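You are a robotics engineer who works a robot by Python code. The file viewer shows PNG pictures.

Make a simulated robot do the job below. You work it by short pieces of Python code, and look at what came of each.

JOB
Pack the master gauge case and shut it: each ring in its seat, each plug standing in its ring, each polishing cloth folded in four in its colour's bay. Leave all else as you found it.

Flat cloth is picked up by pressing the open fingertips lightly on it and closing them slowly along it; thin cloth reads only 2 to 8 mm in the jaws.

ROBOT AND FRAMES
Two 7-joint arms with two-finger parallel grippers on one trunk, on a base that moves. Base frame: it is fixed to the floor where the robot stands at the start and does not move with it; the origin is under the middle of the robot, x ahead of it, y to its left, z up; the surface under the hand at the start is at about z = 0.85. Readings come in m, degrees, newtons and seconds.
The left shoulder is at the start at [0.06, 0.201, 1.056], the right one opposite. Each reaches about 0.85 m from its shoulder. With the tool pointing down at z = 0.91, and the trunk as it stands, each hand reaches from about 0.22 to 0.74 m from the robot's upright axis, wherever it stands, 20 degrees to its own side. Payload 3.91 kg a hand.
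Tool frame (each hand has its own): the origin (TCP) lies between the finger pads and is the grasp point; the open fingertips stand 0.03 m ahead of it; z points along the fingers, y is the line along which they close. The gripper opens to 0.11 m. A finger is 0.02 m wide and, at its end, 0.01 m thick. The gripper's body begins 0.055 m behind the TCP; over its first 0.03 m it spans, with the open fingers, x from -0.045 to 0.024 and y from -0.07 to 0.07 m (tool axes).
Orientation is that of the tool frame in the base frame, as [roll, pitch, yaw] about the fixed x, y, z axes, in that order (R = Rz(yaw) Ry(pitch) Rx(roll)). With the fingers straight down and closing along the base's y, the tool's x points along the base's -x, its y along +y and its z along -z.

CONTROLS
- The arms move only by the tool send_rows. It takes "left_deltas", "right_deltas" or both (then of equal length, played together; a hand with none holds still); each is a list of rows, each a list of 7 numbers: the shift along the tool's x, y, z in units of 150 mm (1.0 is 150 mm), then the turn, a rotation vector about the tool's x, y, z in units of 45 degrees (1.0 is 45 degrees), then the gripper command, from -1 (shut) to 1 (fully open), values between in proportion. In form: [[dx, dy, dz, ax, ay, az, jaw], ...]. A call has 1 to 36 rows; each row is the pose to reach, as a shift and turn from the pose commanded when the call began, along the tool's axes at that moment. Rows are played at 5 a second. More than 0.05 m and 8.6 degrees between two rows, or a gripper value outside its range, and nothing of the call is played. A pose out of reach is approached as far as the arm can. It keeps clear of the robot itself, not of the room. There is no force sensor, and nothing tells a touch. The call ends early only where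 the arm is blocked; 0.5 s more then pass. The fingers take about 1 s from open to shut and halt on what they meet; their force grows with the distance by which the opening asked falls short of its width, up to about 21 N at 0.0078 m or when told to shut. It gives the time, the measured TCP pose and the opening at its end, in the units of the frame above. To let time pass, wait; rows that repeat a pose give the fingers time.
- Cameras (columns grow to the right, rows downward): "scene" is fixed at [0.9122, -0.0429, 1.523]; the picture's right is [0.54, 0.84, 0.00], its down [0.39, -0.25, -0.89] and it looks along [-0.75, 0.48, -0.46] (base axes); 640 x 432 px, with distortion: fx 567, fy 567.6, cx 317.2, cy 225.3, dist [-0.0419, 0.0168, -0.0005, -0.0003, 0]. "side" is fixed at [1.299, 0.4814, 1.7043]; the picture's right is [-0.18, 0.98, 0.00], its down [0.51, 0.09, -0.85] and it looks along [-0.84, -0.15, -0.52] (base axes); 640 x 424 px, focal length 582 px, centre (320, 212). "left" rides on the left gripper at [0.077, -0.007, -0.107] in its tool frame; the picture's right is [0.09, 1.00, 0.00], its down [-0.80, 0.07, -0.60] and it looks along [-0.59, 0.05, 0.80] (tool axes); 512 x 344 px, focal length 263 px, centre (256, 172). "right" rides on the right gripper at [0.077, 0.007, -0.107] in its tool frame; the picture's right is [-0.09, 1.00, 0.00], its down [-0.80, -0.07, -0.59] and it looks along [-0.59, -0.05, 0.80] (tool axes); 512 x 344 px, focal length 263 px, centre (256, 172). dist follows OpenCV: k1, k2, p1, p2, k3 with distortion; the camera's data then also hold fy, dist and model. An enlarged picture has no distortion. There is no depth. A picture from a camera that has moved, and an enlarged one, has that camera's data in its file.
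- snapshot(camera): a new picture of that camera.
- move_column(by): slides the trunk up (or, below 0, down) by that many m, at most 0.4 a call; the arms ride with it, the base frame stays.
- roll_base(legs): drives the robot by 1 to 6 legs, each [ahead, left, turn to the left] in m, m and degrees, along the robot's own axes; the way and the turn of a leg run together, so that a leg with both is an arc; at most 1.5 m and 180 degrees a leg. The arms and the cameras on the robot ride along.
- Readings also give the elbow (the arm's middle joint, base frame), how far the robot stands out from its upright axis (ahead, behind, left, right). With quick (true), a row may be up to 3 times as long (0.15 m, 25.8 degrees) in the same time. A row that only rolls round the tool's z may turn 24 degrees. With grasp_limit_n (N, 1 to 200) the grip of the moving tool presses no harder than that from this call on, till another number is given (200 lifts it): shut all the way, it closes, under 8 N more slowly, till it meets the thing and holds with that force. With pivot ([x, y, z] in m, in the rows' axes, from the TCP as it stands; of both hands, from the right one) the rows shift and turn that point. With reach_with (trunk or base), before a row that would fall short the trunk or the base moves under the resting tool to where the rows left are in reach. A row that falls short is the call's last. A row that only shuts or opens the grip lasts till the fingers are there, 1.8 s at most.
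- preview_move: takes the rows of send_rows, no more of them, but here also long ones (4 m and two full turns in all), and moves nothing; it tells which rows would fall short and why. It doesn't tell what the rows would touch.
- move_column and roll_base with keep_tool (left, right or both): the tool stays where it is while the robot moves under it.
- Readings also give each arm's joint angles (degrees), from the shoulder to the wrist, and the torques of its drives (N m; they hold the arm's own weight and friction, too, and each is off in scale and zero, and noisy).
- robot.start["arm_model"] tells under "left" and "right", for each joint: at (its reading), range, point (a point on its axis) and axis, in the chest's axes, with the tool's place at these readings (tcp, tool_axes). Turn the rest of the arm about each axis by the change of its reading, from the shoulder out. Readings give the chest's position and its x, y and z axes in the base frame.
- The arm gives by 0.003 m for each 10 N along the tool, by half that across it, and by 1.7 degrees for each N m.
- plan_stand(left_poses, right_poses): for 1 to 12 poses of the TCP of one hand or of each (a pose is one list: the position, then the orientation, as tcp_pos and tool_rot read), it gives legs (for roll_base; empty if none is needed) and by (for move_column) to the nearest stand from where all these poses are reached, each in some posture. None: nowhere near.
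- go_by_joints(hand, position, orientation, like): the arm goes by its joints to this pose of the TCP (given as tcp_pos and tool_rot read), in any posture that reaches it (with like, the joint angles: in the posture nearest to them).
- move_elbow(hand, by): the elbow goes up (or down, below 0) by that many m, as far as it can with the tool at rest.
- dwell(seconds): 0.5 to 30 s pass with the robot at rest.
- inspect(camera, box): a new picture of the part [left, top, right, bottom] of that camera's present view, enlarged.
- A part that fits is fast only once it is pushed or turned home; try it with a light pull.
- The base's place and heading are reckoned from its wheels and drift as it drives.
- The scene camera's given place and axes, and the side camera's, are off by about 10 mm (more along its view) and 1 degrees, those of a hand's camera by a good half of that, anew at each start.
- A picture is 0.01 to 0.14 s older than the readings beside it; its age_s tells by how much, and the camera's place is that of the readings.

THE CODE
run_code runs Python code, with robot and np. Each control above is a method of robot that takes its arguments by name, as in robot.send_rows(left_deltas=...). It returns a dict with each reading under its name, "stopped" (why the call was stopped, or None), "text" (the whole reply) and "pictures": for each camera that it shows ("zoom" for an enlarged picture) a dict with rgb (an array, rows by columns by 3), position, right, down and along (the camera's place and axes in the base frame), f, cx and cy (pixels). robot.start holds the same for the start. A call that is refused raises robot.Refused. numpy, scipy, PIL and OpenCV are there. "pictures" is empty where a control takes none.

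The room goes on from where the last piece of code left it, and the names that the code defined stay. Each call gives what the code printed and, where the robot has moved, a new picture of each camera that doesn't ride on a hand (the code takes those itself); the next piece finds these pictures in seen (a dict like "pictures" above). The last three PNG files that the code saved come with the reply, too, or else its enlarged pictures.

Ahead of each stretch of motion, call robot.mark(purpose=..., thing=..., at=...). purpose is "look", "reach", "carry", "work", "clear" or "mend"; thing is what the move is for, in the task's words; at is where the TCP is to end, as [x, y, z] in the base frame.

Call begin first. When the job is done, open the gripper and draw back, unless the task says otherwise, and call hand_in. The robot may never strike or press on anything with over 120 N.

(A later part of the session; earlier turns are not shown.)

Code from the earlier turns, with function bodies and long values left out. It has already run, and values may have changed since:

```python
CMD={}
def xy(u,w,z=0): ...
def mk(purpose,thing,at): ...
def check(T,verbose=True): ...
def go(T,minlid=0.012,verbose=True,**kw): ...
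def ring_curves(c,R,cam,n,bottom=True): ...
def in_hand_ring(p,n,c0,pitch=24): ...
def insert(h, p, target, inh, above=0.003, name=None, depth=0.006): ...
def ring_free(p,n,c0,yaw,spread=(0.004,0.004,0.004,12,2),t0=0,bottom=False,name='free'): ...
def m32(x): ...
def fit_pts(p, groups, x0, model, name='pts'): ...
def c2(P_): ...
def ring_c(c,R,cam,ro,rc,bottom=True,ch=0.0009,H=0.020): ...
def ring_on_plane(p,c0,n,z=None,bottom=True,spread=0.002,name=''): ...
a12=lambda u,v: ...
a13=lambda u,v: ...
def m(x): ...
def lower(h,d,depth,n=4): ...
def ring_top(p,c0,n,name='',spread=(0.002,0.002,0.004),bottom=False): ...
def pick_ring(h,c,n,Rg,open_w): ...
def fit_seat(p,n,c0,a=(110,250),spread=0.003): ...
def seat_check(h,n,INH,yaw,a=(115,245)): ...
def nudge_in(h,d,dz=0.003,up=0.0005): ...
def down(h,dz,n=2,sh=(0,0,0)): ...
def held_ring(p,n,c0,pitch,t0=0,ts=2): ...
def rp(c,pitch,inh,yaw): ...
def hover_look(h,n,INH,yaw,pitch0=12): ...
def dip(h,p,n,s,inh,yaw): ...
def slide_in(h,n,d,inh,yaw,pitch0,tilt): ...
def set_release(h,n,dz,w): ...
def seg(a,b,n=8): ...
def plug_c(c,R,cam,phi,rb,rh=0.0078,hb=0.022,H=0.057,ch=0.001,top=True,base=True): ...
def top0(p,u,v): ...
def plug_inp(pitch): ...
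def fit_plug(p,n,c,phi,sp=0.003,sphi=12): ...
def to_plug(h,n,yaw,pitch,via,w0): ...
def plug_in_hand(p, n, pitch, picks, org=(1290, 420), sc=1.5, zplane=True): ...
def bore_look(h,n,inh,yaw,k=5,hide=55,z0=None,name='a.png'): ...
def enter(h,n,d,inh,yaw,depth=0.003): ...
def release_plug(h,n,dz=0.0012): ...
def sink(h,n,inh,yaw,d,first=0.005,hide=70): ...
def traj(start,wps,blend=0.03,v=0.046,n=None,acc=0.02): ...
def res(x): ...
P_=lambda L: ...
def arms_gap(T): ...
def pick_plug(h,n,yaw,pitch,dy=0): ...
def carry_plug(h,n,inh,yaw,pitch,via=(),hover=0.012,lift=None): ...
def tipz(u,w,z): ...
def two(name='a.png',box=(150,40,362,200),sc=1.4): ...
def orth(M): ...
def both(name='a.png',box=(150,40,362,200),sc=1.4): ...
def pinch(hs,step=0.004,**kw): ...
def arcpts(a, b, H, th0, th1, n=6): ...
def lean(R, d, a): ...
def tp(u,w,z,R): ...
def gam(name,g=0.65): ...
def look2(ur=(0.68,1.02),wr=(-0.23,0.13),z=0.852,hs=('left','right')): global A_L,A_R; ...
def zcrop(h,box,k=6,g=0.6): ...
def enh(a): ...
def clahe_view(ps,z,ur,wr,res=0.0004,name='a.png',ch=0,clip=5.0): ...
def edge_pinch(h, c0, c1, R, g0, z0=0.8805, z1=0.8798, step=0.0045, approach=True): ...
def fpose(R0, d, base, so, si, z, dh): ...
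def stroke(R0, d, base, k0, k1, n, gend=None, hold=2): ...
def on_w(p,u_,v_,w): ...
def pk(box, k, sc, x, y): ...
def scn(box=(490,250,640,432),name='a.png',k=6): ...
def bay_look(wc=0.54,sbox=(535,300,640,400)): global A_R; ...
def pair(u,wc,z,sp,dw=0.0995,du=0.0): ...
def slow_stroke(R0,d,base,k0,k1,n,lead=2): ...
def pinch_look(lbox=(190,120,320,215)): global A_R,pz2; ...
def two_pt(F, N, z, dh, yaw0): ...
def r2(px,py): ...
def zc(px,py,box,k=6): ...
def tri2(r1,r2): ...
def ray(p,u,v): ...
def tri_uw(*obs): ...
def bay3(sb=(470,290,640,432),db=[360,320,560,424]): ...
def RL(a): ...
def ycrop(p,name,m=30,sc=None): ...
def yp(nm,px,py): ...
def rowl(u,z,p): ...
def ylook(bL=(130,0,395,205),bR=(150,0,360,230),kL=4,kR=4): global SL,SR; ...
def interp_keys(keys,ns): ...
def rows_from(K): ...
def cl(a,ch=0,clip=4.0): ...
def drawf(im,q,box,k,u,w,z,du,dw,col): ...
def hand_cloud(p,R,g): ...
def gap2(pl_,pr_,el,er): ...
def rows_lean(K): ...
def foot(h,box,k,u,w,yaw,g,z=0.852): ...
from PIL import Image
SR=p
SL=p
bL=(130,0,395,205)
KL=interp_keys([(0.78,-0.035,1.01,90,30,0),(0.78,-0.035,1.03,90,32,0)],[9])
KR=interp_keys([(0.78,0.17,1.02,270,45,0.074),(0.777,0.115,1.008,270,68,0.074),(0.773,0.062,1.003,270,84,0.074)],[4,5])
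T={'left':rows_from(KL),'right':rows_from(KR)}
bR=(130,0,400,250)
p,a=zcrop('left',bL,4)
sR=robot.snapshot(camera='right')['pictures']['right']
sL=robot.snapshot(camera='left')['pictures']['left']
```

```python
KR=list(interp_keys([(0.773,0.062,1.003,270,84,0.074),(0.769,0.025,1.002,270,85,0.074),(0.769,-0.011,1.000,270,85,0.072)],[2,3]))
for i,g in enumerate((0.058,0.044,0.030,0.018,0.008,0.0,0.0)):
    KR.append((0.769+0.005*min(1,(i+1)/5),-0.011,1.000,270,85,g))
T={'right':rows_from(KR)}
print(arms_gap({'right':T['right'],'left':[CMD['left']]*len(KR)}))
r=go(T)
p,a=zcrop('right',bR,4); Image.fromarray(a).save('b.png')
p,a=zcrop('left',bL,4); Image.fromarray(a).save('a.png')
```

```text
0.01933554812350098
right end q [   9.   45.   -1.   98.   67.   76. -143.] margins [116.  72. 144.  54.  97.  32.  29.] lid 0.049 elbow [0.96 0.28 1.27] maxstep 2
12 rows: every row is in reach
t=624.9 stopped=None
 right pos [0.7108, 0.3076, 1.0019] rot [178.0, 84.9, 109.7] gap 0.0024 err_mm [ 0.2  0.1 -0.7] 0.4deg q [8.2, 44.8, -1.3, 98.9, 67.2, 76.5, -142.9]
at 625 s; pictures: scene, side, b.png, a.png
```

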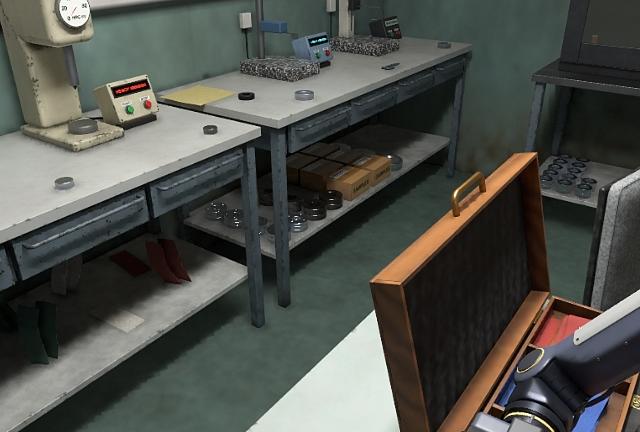

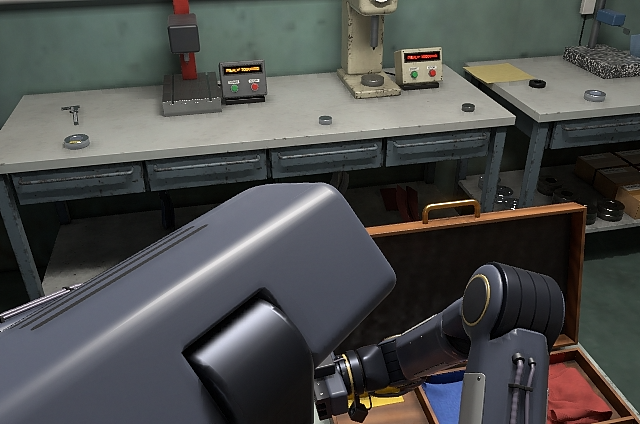

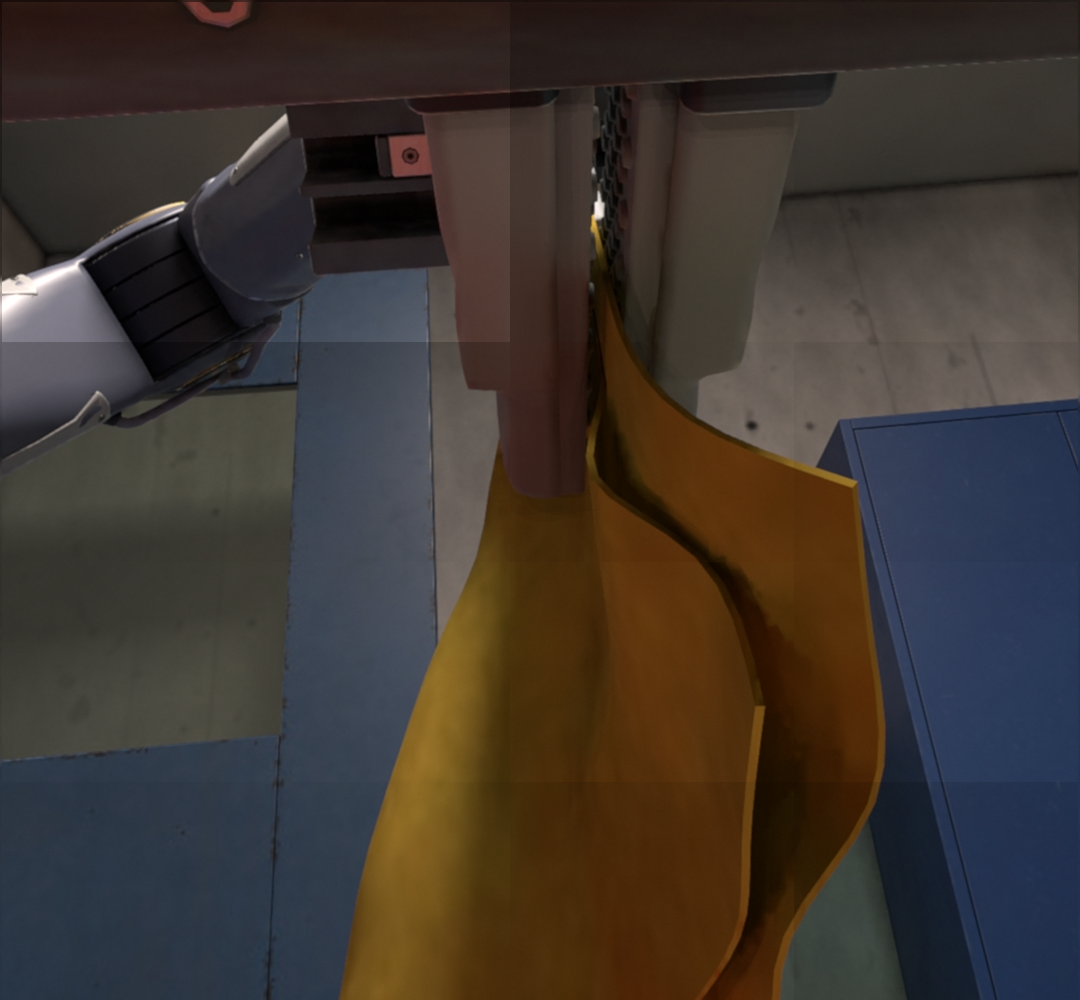

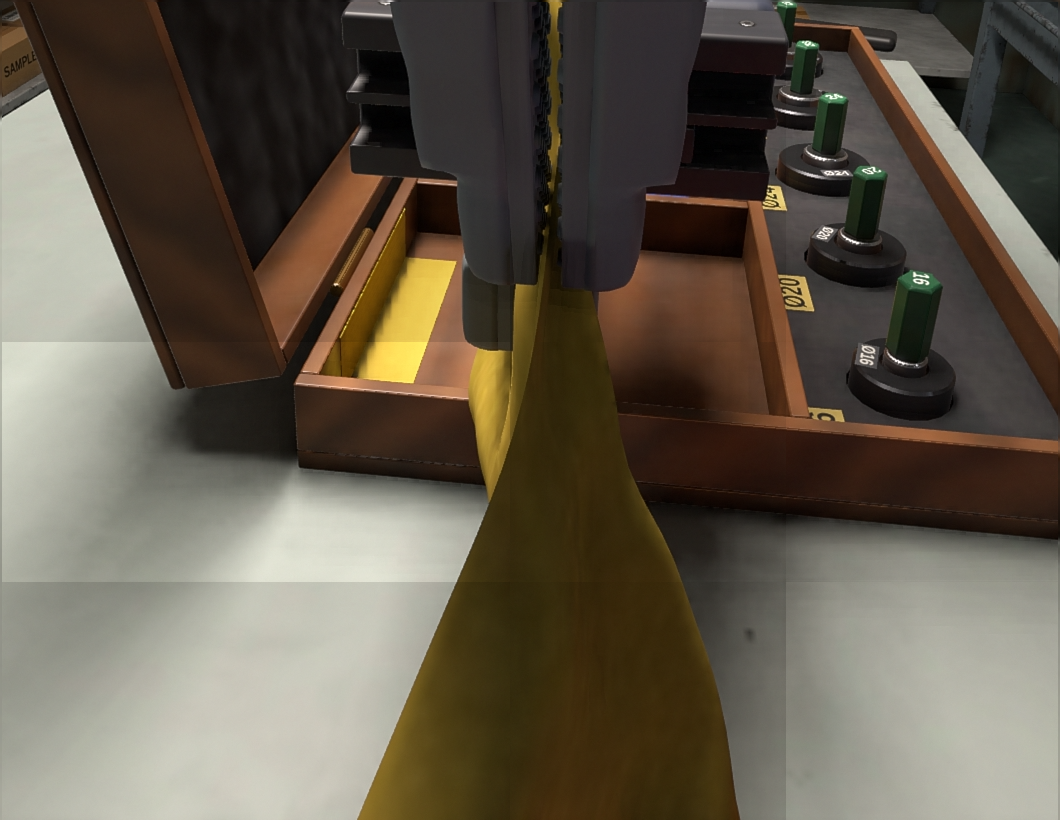

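```python
mk('carry','yellow cloth',xy(0.786,0.06,1.178))
KL=[(0.78,-0.035,1.03,90,32,0.02),(0.78,-0.035,1.03,90,32,0.03),(0.78,-0.037,1.033,90,32,0.03)]+list(interp_keys([(0.78,-0.037,1.033,90,32,0.03),(0.782,-0.075,1.065,90,32,0.03),(0.79,-0.17,1.06,90,33,0.03),(0.79,-0.20,1.03,90,33,0.03)],[3,5,4]))
KR=[(0.774,-0.011,1.000,270,85,0)]*5+list(interp_keys([(0.774,-0.011,1.000,270,85,0),(0.775,0.01,1.04,268,62,0),(0.775,0.035,1.10,250,33,0),(0.775,0.052,1.135,215,22,0),(0.775,0.06,1.145,180,21,0)],[4,5,5,6]))
KL=KL+[KL[-1]]*(len(KR)-len(KL))
T={'left':rows_from(KL),'right':rows_from(KR)}
print(len(KR),arms_gap(T)); print(check(T))
```

```text
25 0.019535763347580806
left end q [ 49.  30.  63.  96. -15.  67. -73.] margins [ 80.  79.  83.  56. 140.  46.  99.] lid 0.185 elbow [ 1.06 -0.46  1.29] maxstep 4
right end q [-59.  17. -35.  89. -18.  67.  27.] margins [ 70.  73. 112.  53.  97.  38.  29.] lid 0.055 elbow [1.14 0.19 1.39] maxstep 12
25 rows: every row is in reach
(True, {'left': (np.float64(46.426712448649695), np.float64(0.18455526912608503), array([[ 18.24724152,  38.67067371,  54.32275681,  93.19242168,
        -24.25243626,  57.32178227, -48.96048022],
       [ 18.24724152,  38.67067371,  54.32275681,  93.19242168,
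        -24.25243626,  57.32178227, -48.96048022],
       [ 18.53685817,  38.34193709,  54.59342331,  93.00073845,
        -23.97036102,  57.81929328, -49.17881431],
       [ 20.19077692,  36.61377207,  55.99079327,  92.08625504,
        -22.50108458,  60.34250243, -50.3817708 ],
       [ 22.19235829,  35.00461204,  57.28007059,  91.41300576,
        -21.11919946,  62.56524361, -51.82990135],
       [ 24.69389407,  33.75117721,  58.30741325,  91.46857233,
        -20.02331975,  63.89046626, -53.6368713 ],
       [ 28.1651279 ,  32.58709593,  59.36822528,  92.21034624,
        -18.89695665,  64.61693395, -56.15815074],
       [ 32.51299017,  31.29037605,  60.67366317,  93.01732514,
        -17.48137847,  65.48306043, -59.38152913],
       [ 37.00962502,  30.12912355,  61.95144514,  93.62150316,
        -16.07686853,  66.47934636, -62.82250753],
       [ 40.9154438 ,  29.29401545,  62.95710478,  93.91342382,
        -14.96789359,  67.482113  , -65.92673459],
       [ 43.54162293,  28.88719083,  63.50430809,  93.92668395,
        -14.37995422,  68.27073307, -68.12969147],
       [ 45.2667972 ,  28.87338203,  63.65289754,  94.02631374,
        -14.25664376,  68.57328755, -69.6932437 ],
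       [ 46.78598637,  29.15449356,  63.57099283,  94.44546822,
        -14.40542235,  68.34809975, -71.14477482],
       [ 47.95908183,  29.67882982,  63.28328376,  95.09539036,
        -14.78959148,  67.67721381, -72.34344216],
       [ 48.66478837,  30.38061993,  62.82205728,  95.90367345,
        -15.35971336,  66.63570094, -73.15390271],
       [ 48.66478837,  30.38061993,  62.82205728,  95.90367345,
        -15.35971336,  66.63570094, -73.15390271],
       [ 48.66478837,  30.38061993,  62.82205728,  95.90367345,
        -15.35971336,  66.63570094, -73.15390271],
       [ 48.66478837,  30.38061993,  62.82205728,  95.90367345,
        -15.35971336,  66.63570094, -73.15390271],
       [ 48.66478837,  30.38061993,  62.82205728,  95.90367345,
        -15.35971336,  66.63570094, -73.15390271],
       [ 48.66478837,  30.38061993,  62.82205728,  95.90367345,
        -15.35971336,  66.63570094, -73.15390271],
       [ 48.66478837,  30.38061993,  62.82205728,  95.90367345,
        -15.35971336,  66.63570094, -73.15390271],
       [ 48.66478837,  30.38061993,  62.82205728,  95.90367345,
        -15.35971336,  66.63570094, -73.15390271],
       [ 48.66478837,  30.38061993,  62.82205728,  95.90367345,
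        -15.35971336,  66.63570094, -73.15390271],
       [ 48.66478837,  30.38061993,  62.82205728,  95.90367345,
        -15.35971336,  66.63570094, -73.15390271],
       [ 48.66478837,  30.38061993,  62.82205728,  95.90367345,
        -15.35971336,  66.63570094, -73.15390271]])), 'right': (np.float64(29.230293740753382), np.float64(0.0548902846197339), array([[   8.07916364,   45.06912426,   -1.20832954,   98.48312575,
          67.25663945,   76.50386051, -142.76970626],
       [   8.07916364,   45.06912426,   -1.20832954,   98.48312575,
          67.25663945,   76.50386051, -142.76970626],
       [   8.07916364,   45.06912426,   -1.20832954,   98.48312575,
          67.25663945,   76.50386051, -142.76970626],
       [   8.07916364,   45.06912426,   -1.20832954,   98.48312575,
          67.25663945,   76.50386051, -142.76970626],
       [   8.07916364,   45.06912426,   -1.20832954,   98.48312575,
          67.25663945,   76.50386051, -142.76970626],
       [   5.43187711,   40.64728766,   -3.16889783,   98.95474835,
          64.2701011 ,   73.87344254, -138.13489348],
       [   2.45509739,   36.43883007,   -5.13732659,   99.15868906,
          60.7771543 ,   71.28590028, -132.96705712],
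       [  -0.87055564,   32.53143576,   -7.11354874,   99.00462381,
          56.64542057,   68.87036336, -127.14846239],
       [  -4.5434702 ,   29.0261002 ,   -9.08982378,   98.40821   ,
          51.77479857,   66.80763638, -120.61698263],
       [  -8.9517964 ,   25.50133055,  -11.25032988,   97.76163814,
          46.00260703,   64.5208663 , -112.71434808],
       [ -14.32214396,   22.00000404,  -13.67590752,   97.1315889 ,
          39.01419537,   61.99281473, -102.73451855],
       [ -20.1478457 ,   19.1593089 ,  -16.14741134,   96.16815385,
          31.07826482,   60.20950891,  -91.19707665],
       [ -25.65689151,   17.23938415,  -18.40521164,   94.9022685 ,
          23.27410907,   59.6416312 ,  -79.45977656],
       [ -30.10595423,   16.03575239,  -20.24071035,   93.76878193,
          16.95703265,   59.83035492,  -69.14767133],
       [ -34.09661105,   15.06816559,  -21.94189672,   93.01265668,
          11.51286791,   60.00825053,  -58.99594662],
       [ -38.24451769,   14.39134697,  -23.73912776,   92.23599239,
           5.97642689,   60.50875211,  -47.55887798],
       [ -42.10324705,   14.12278508,  -25.47846125,   91.370153  ,
           0.96000056,   61.46322004,  -35.9985367 ],
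       [ -45.39954447,   14.1308025 ,  -27.0675921 ,   90.61770099,
          -3.12642417,   62.51149951,  -25.31084441],
       [ -48.07407354,   14.12678961,  -28.44510088,   90.36621849,
          -6.26279807,   63.01022838,  -16.13566169],
       [ -50.37796881,   14.11235101,  -29.67547304,   90.42285244,
          -8.9005017 ,   63.16667252,   -8.01150311],
       [ -52.51039259,   14.30374438,  -30.86256328,   90.31448497,
         -11.29658746,   63.60766056,   -0.24560375],
       [ -54.46498563,   14.68465635,  -32.01092969,   90.0798762 ,
         -13.41023376,   64.25310922,    7.11811584],
       [ -56.24380633,   15.23804486,  -33.12463668,   89.75776618,
         -15.22499827,   65.02565983,   14.06172183],
       [ -57.85492368,   15.9475911 ,  -34.2059162 ,   89.38562339,
         -16.74351087,   65.85469756,   20.5877118 ],
       [ -59.31033927,   16.79878598,  -35.2543966 ,   88.99874409,
         -17.98139038,   66.67834657,   26.71272371]]))})
at 625 s; pictures: scene, side
```

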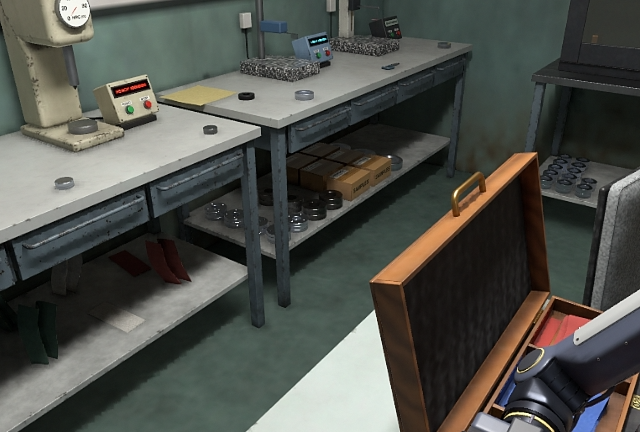

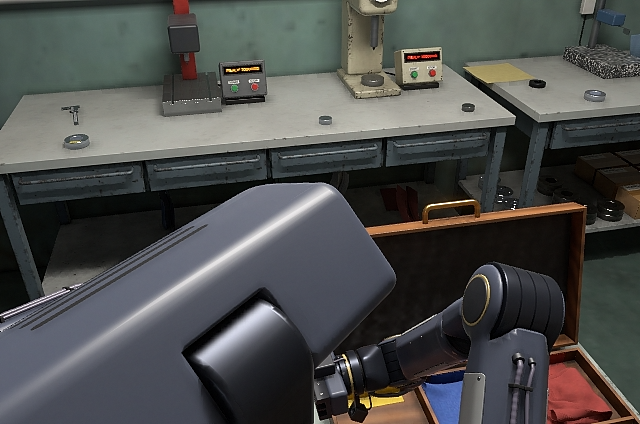

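```python
KL=[(0.78,-0.035,1.03,90,32,0.02),(0.78,-0.035,1.03,90,32,0.03),(0.78,-0.037,1.033,90,32,0.03)]+list(interp_keys([(0.78,-0.037,1.033,90,32,0.03),(0.782,-0.075,1.062,90,34,0.04),(0.785,-0.135,1.05,90,42,0.075),(0.785,-0.16,1.0,90,48,0.10)],[3,4,5]))
KL=KL+[KL[-1]]*(len(KR)-len(KL))
T={'left':rows_from(KL),'right':rows_from(KR)}
print(arms_gap(T))
r=go(T)
p,a=zcrop('left',(130,0,395,230),4); Image.fromarray(a).save('a.png')
p,a=zcrop('right',(130,0,400,250),4); Image.fromarray(a).save('b.png')
sR=robot.snapshot(camera='right')['pictures']['right']; sR['cam']='right'
sL=robot.snapshot(camera='left')['pictures']['left']; sL['cam']='left'
```

```text
0.019535763347580806
left end q [ 53.  42.  66. 100. -12.  57. -78.] margins [ 76.  76.  80.  52. 140.  53.  94.] lid 0.185 elbow [ 1.04 -0.5   1.23] maxstep 5
right end q [-59.  17. -35.  89. -18.  67.  27.] margins [ 70.  73. 112.  53.  97.  38.  29.] lid 0.055 elbow [1.14 0.19 1.39] maxstep 12
25 rows: every row is in reach
t=631.7 stopped=None
 left pos [0.7956, 0.1249, 1.0189] rot [-179.9, 47.9, -68.0] gap 0.1004 err_mm [-0.5 -0.1 -1.2] 0.1deg q [52.8, 42.1, 66.4, 100.0, -12.4, 56.5, -77.0]
 right pos [0.7051, 0.3505, 1.1736] rot [-180.0, 21.0, 21.8] gap 0.0024 err_mm [-1.   0.5  0.6] 0.2deg q [-58.4, 16.3, -34.2, 89.2, -18.6, 66.8, 27.2]
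at 632 s; pictures: scene, side, a.png, b.png
```

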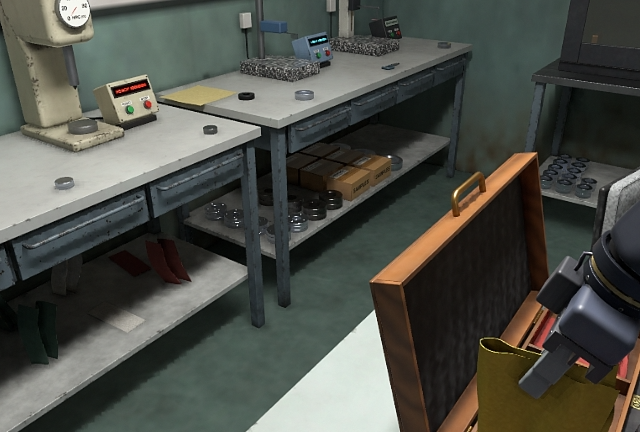

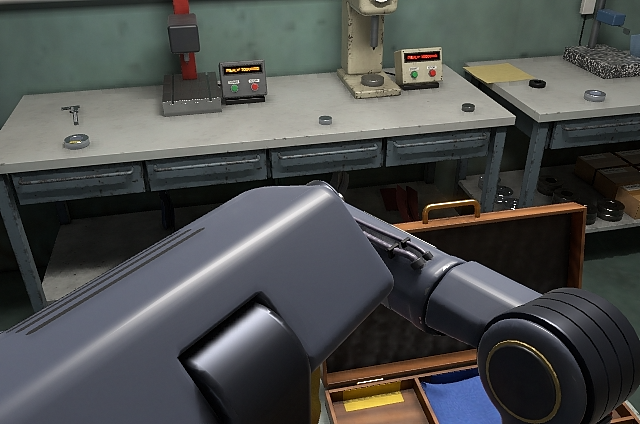

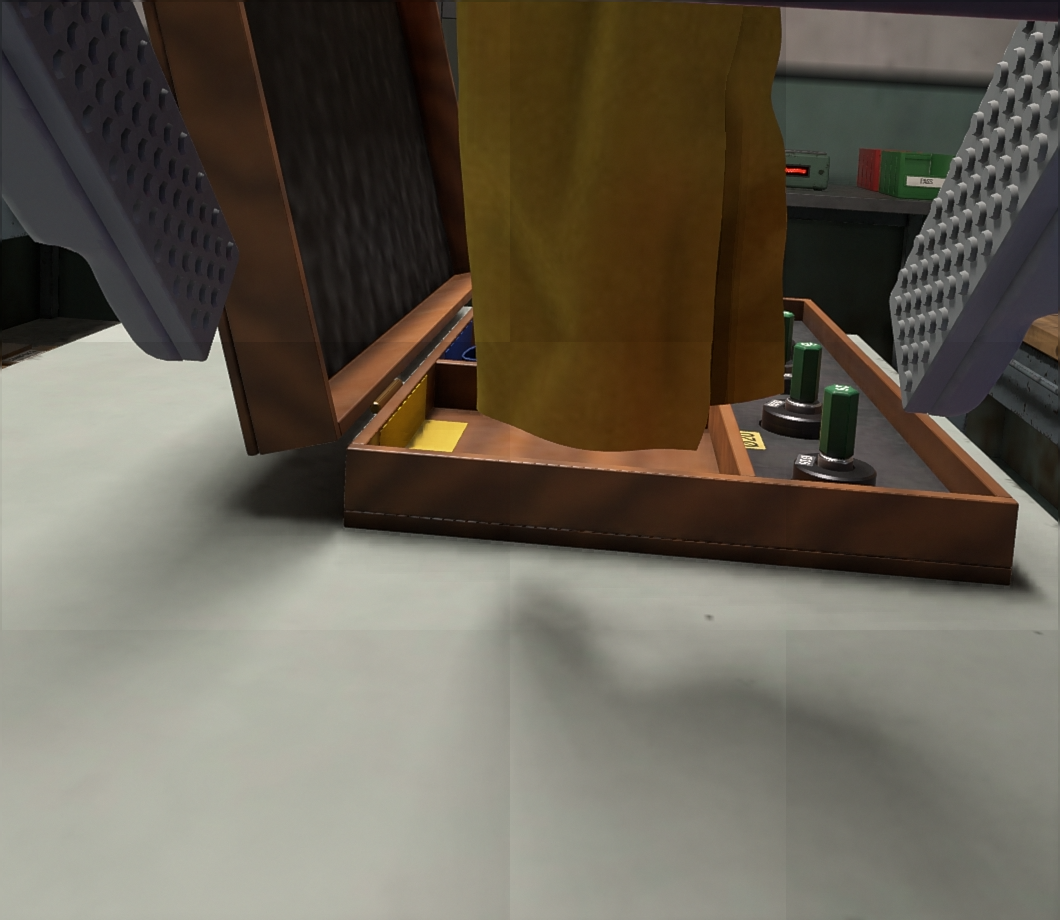

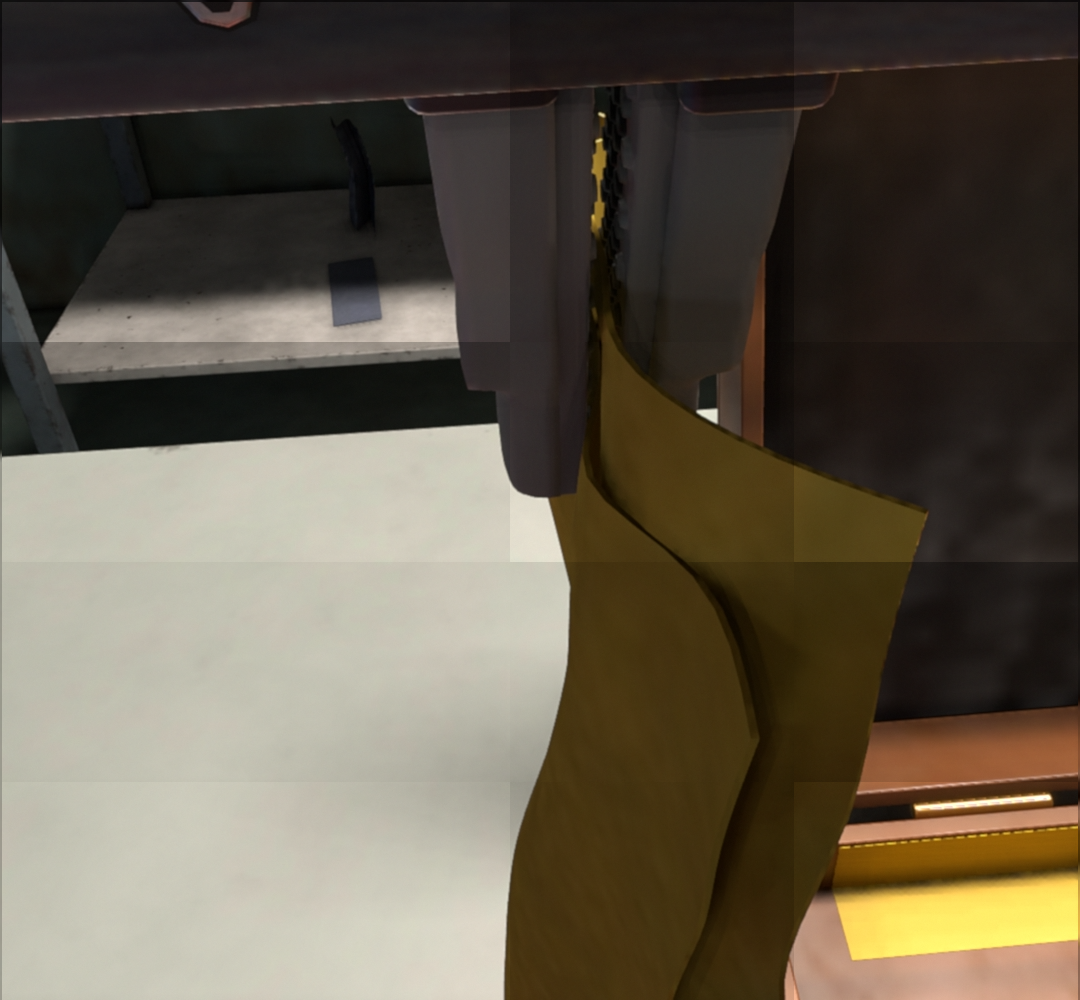

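```python
bL2=(130,0,395,230)
for nm,px in [('spine',(478,412)),('mid',(590,450)),('Lcorner',(697,449)),('Rcorner',(784,393)),('spine hi',(458,20)),('L hi',(740,20)),('R hi',(780,20))]:
    print(nm,[np.round(on_w(sL,*zc(*px,bL2,4),w),3) for w in (0.0,0.02,0.04,0.06,0.08,0.1)])
# wall check
for nm,px in [('far top corner',(347,448)),('near top corner',(1018,504)),('divider',(733,478))]:
    print(nm,np.round(on_w(sL,*zc(*px,bL2,4),0.117),3))
Image.fromarray(sR['rgb'][::-1,::-1]).resize((1024,688),Image.LANCZOS).save('a.png')
scn((440,280,640,432),'b.png',5)
```

```text
spine [array([0.756, 0.   , 0.939]), array([0.753, 0.02 , 0.934]), array([0.751, 0.04 , 0.928]), array([0.749, 0.06 , 0.923]), array([0.746, 0.08 , 0.917]), array([0.744, 0.1  , 0.912])]
mid [array([0.791, 0.   , 0.93 ]), array([0.791, 0.02 , 0.924]), array([0.791, 0.04 , 0.918]), array([0.791, 0.06 , 0.912]), array([0.791, 0.08 , 0.906]), array([0.79, 0.1 , 0.9 ])]
Lcorner [array([0.824, 0.   , 0.933]), array([0.826, 0.02 , 0.927]), array([0.827, 0.04 , 0.921]), array([0.829, 0.06 , 0.915]), array([0.831, 0.08 , 0.909]), array([0.833, 0.1  , 0.903])]
Rcorner [array([0.848, 0.   , 0.953]), array([0.852, 0.02 , 0.948]), array([0.855, 0.04 , 0.943]), array([0.859, 0.06 , 0.938]), array([0.863, 0.08 , 0.934]), array([0.866, 0.1  , 0.929])]
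spine hi [array([0.743, 0.   , 1.058]), array([0.74, 0.02, 1.06]), array([0.737, 0.04 , 1.062]), array([0.733, 0.06 , 1.064]), array([0.73 , 0.08 , 1.066]), array([0.727, 0.1  , 1.068])]
L hi [array([0.826, 0.   , 1.063]), array([0.828, 0.02 , 1.065]), array([0.83 , 0.04 , 1.068]), array([0.833, 0.06 , 1.07 ]), array([0.835, 0.08 , 1.072]), array([0.837, 0.1  , 1.074])]
R hi [array([0.838, 0.   , 1.064]), array([0.841, 0.02 , 1.066]), array([0.844, 0.04 , 1.068]), array([0.846, 0.06 , 1.071]), array([0.849, 0.08 , 1.073]), array([0.852, 0.1  , 1.075])]
far top corner [0.687 0.117 0.887]
near top corner [0.969 0.117 0.886]
divider [0.851 0.117 0.887]
at 632 s; pictures: a.png, b.png
```

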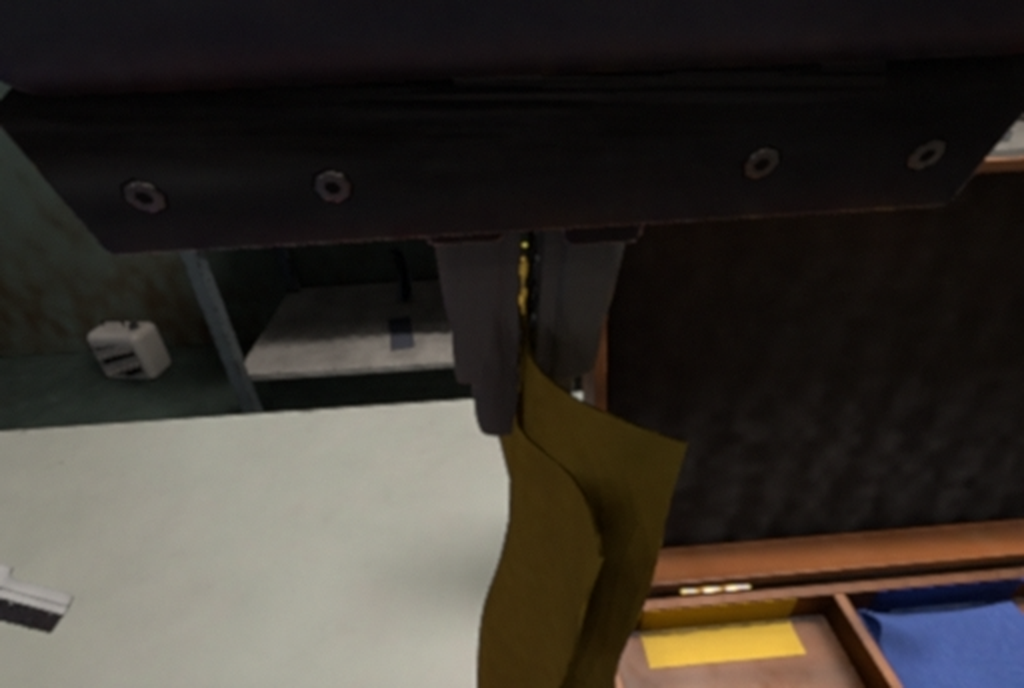

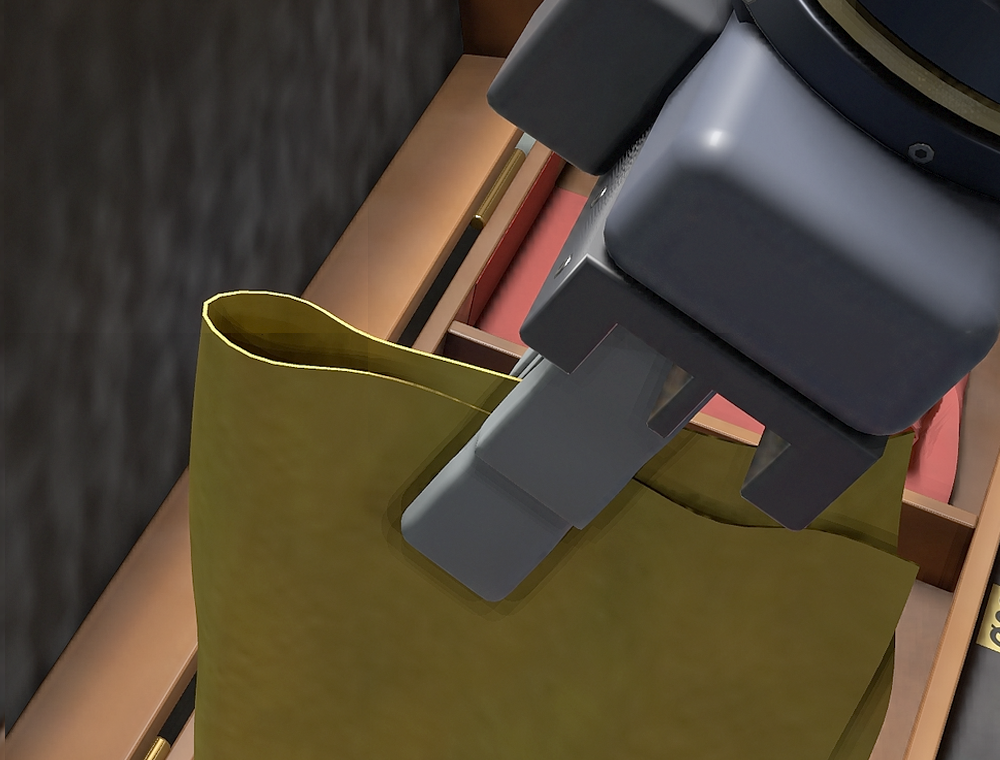

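```python
mk('work','yellow cloth',xy(0.76,0.25,1.016))
KR=interp_keys([(0.775,0.06,1.145,180,21,0),(0.751,0.064,1.105,180,21,0),(0.748,0.092,1.072,180,21,0),(0.748,0.15,1.055,180,21,0),(0.748,0.21,1.02,180,21,0),(0.748,0.25,0.988,180,21,0)],[4,3,3,3,3])
T={'right':rows_from(KR)}
r=go(T)
p,a=zcrop('left',(170,60,370,200),5); Image.fromarray(a).save('a.png')
sR=robot.snapshot(camera='right')['pictures']['right']; sR['cam']='right'
sL=robot.snapshot(camera='left')['pictures']['left']; sL['cam']='left'
Image.fromarray(sR['rgb'][::-1,::-1]).resize((1024,688),Image.LANCZOS).save('b.png')
scn((440,280,640,432),'c.png',5)
```

```text
right end q [-25.  19. -36. 104.  -7.  37.  -8.] margins [ 72.  97. 110.  48. 146.  50. 146.] lid 0.091 elbow [1.1  0.22 1.37] maxstep 4
16 rows: every row is in reach
t=635.9 stopped=None
 right pos [0.6111, 0.5165, 1.0145] rot [-180.0, 21.0, 21.9] gap 0.0024 err_mm [ 1.2  0.5 -1.5] 0.1deg q [-25.5, 18.4, -37.1, 104.1, -7.0, 37.0, -8.1]
at 636 s; pictures: scene, side, a.png, b.png, c.png
```

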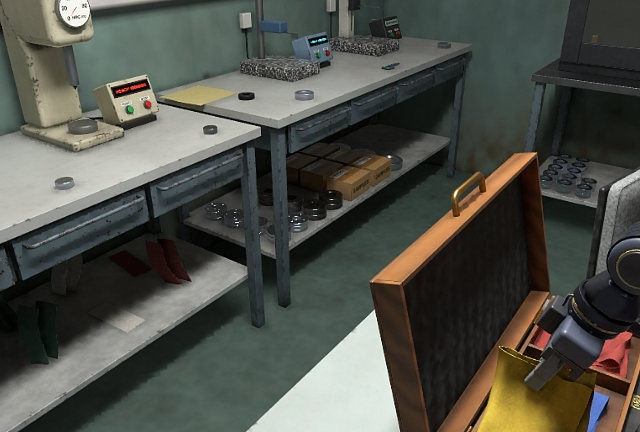

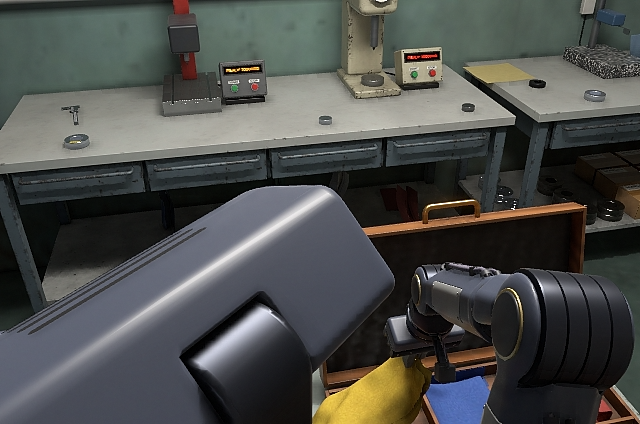

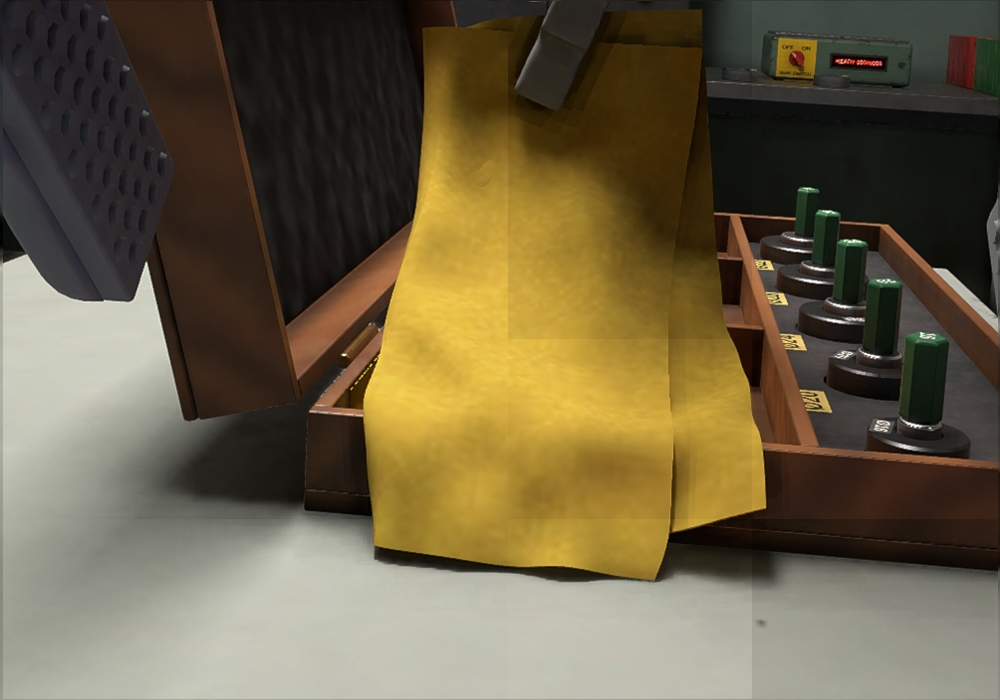

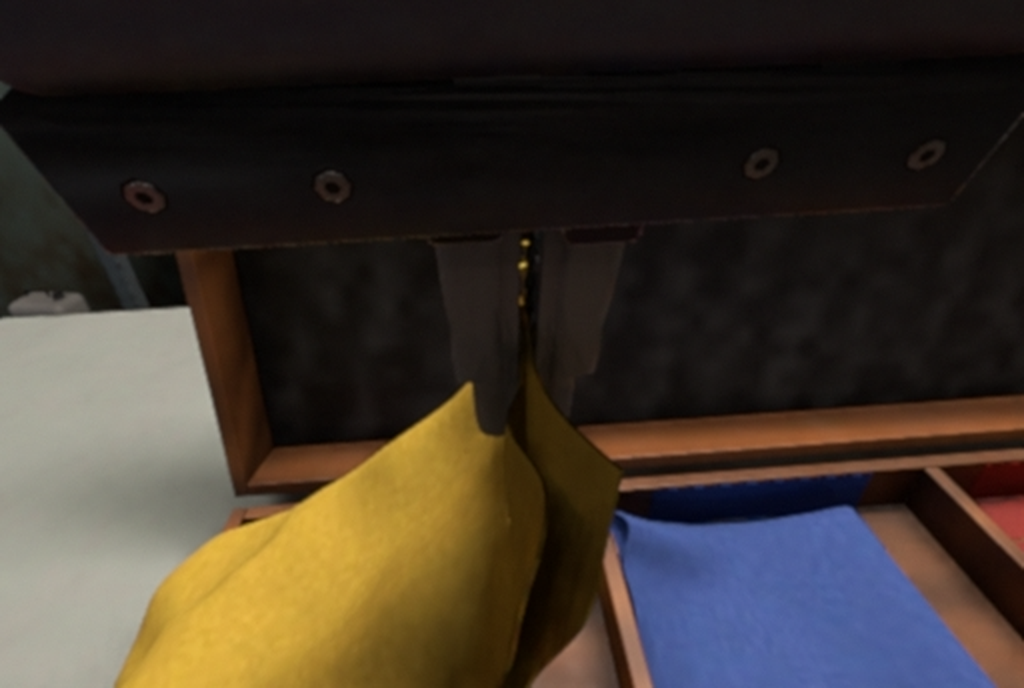

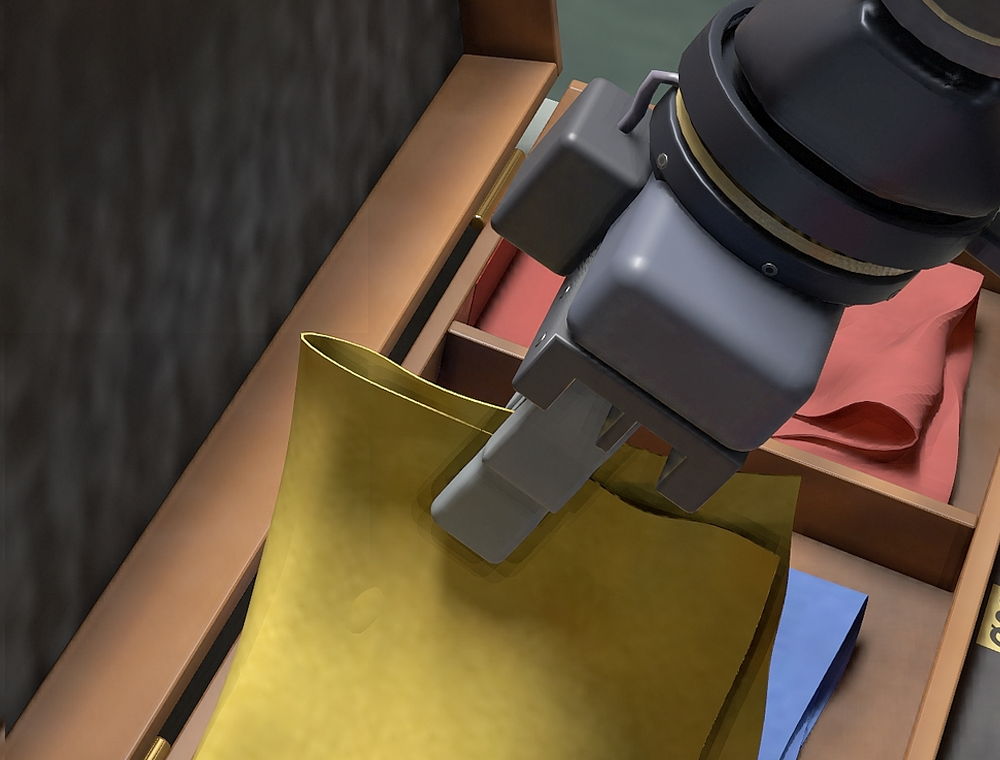

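```python
b5=(170,60,370,200)
for nm,px in [('spine end',(375,545)),('L corner',(657,580)),('R corner',(766,508)),('R/L cross',(672,532)),('L rim',(672,420)),('R rim',(757,420)),('spine rim',(364,402))]:
    print(nm,[np.round(on_w(sL,*zc(*px,b5,5),w),3) for w in (0.06,0.075,0.09,0.105,0.12)])
for nm,px in [('spine top',(423,28)),('L top',(700,47)),('R top',(702,10))]:
    print(nm,[np.round(on_w(sL,*zc(*px,b5,5),w),3) for w in (0.24,0.26,0.28)])
p,a=zcrop('right',(290,0,512,170),5); Image.fromarray(a).save('a.png')
z=robot.inspect(camera='side',box=[290,330,470,424]); Image.fromarray(z['pictures']['zoom']['rgb']).resize((1280,848),Image.LANCZOS).save('b.png')
```

```text
spine end [array([0.722, 0.06 , 0.866]), array([0.719, 0.075, 0.86 ]), array([0.716, 0.09 , 0.853]), array([0.713, 0.105, 0.847]), array([0.71, 0.12, 0.84])]
L corner [array([0.807, 0.06 , 0.863]), array([0.807, 0.075, 0.856]), array([0.808, 0.09 , 0.85 ]), array([0.808, 0.105, 0.843]), array([0.809, 0.12 , 0.836])]
R corner [array([0.837, 0.06 , 0.888]), array([0.839, 0.075, 0.882]), array([0.841, 0.09 , 0.876]), array([0.842, 0.105, 0.871]), array([0.844, 0.12 , 0.865])]
R/L cross [array([0.81 , 0.06 , 0.878]), array([0.811, 0.075, 0.872]), array([0.811, 0.09 , 0.866]), array([0.812, 0.105, 0.86 ]), array([0.813, 0.12 , 0.854])]
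L rim [array([0.808, 0.06 , 0.912]), array([0.808, 0.075, 0.907]), array([0.809, 0.09 , 0.902]), array([0.81 , 0.105, 0.898]), array([0.81 , 0.12 , 0.893])]
R rim [array([0.832, 0.06 , 0.914]), array([0.834, 0.075, 0.909]), array([0.836, 0.09 , 0.905]), array([0.837, 0.105, 0.9  ]), array([0.839, 0.12 , 0.896])]
spine rim [array([0.716, 0.06 , 0.91 ]), array([0.713, 0.075, 0.905]), array([0.71, 0.09, 0.9 ]), array([0.707, 0.105, 0.896]), array([0.704, 0.12 , 0.891])]
spine top [array([0.697, 0.24 , 1.018]), array([0.694, 0.26 , 1.018]), array([0.691, 0.28 , 1.017])]
L top [array([0.815, 0.24 , 1.018]), array([0.816, 0.26 , 1.017]), array([0.817, 0.28 , 1.017])]
R top [array([0.815, 0.24 , 1.033]), array([0.816, 0.26 , 1.033]), array([0.817, 0.28 , 1.033])]
at 636 s; pictures: a.png, b.png
```

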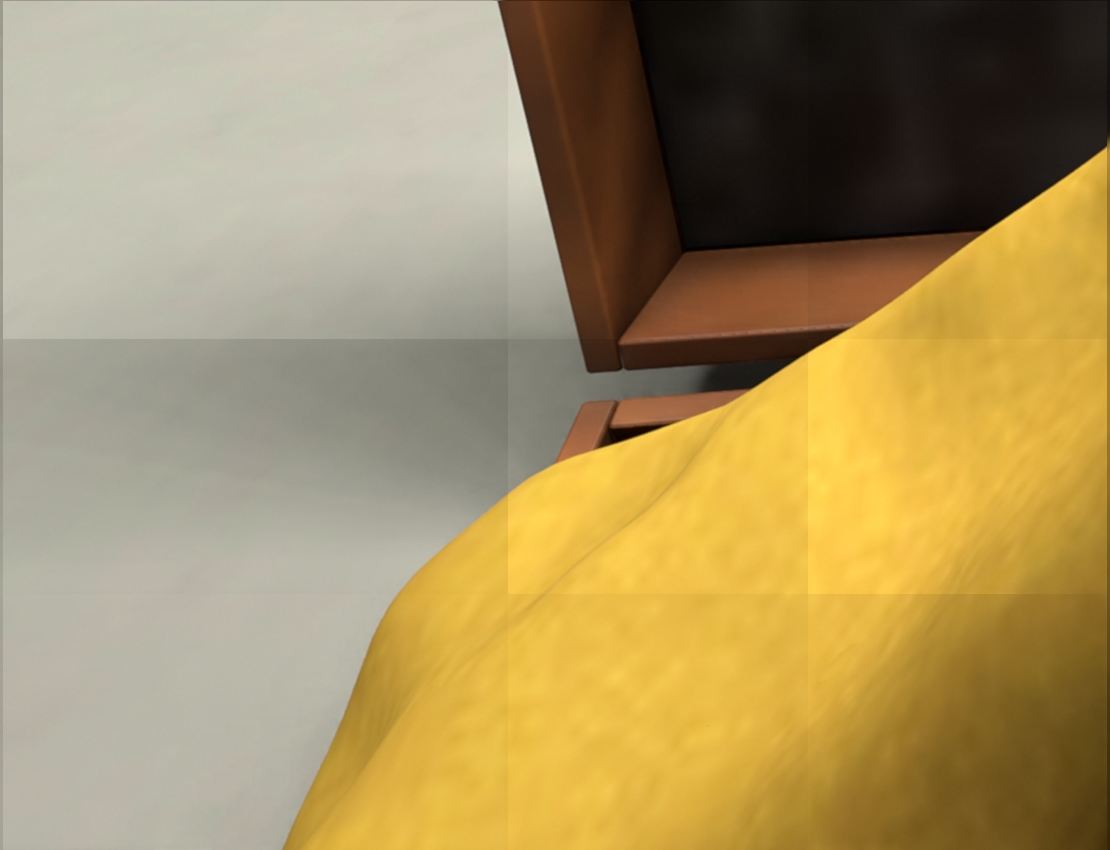

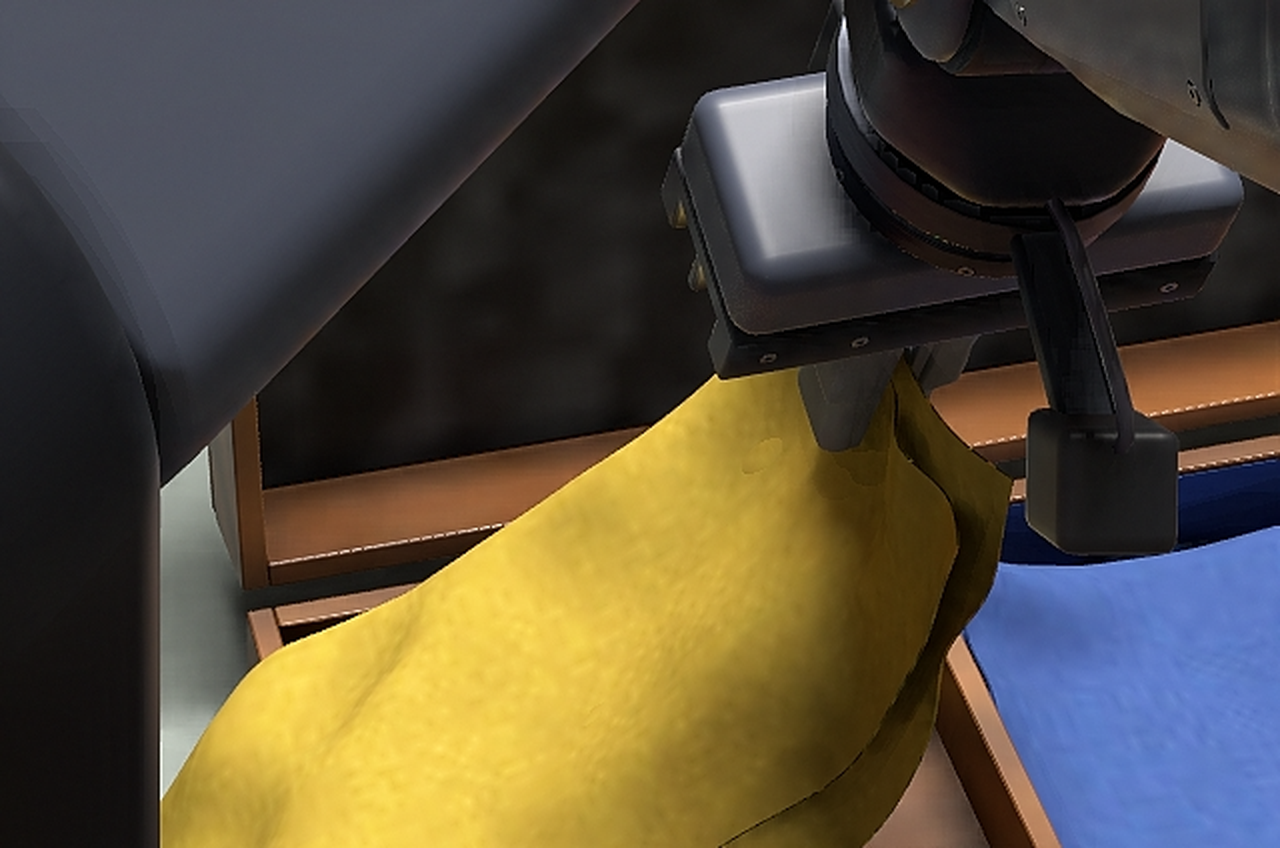

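```python
mk('work','yellow cloth',xy(0.76,0.305,0.993))
KR=interp_keys([(0.748,0.25,0.988,180,21,0),(0.748,0.28,0.975,180,21,0),(0.748,0.308,0.965,180,21,0)],[6,7])
KL=interp_keys([(0.785,-0.16,1.0,90,48,0.10),(0.785,-0.04,0.985,90,32,0.06),(0.785,0.075,0.955,90,14,0.0)],[6,7])
T={'left':rows_from(KL),'right':rows_from(KR)}
print(arms_gap(T))
r=go(T)
p,a=zcrop('left',(130,0,395,205),4); Image.fromarray(a).save('a.png')
sR=robot.snapshot(camera='right')['pictures']['right']; sR['cam']='right'
sL=robot.snapshot(camera='left')['pictures']['left']; sL['cam']='left'
Image.fromarray(sR['rgb'][::-1,::-1]).resize((1024,688),Image.LANCZOS).save('b.png')
z=robot.inspect(camera='side',box=[300,330,480,424]); Image.fromarray(z['pictures']['zoom']['rgb']).resize((1280,848),Image.LANCZOS).save('c.png')
```

```text
0.13205439059111976
left end q [-14.  53.  35.  81. -38.  62. -29.] margins [ 81.  65.  83.  51. 126.  53.  99.] lid 0.085 elbow [ 0.92 -0.25  1.27] maxstep 6
right end q [-13.  20. -34. 101.  -0.  35. -22.] margins [105.  98. 110.  48. 158.  78. 150.] lid 0.084 elbow [1.08 0.24 1.36] maxstep 1
13 rows: every row is in reach
t=639.8 stopped=None
 left pos [0.7022, 0.3555, 0.9837] rot [-179.8, 14.1, -67.9] gap 0.0001 err_mm [-0.3 -1.4 -0.4] 0.2deg q [-13.9, 52.9, 35.4, 81.1, -37.5, 61.6, -29.4]
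 right pos [0.5873, 0.57, 0.9925] rot [179.9, 21.0, 21.8] gap 0.0024 err_mm [-0.8  0.2 -0.5] 0.2deg q [-12.8, 20.0, -33.7, 101.8, -0.7, 34.9, -21.2]
at 640 s; pictures: scene, side, a.png, b.png, c.png
```

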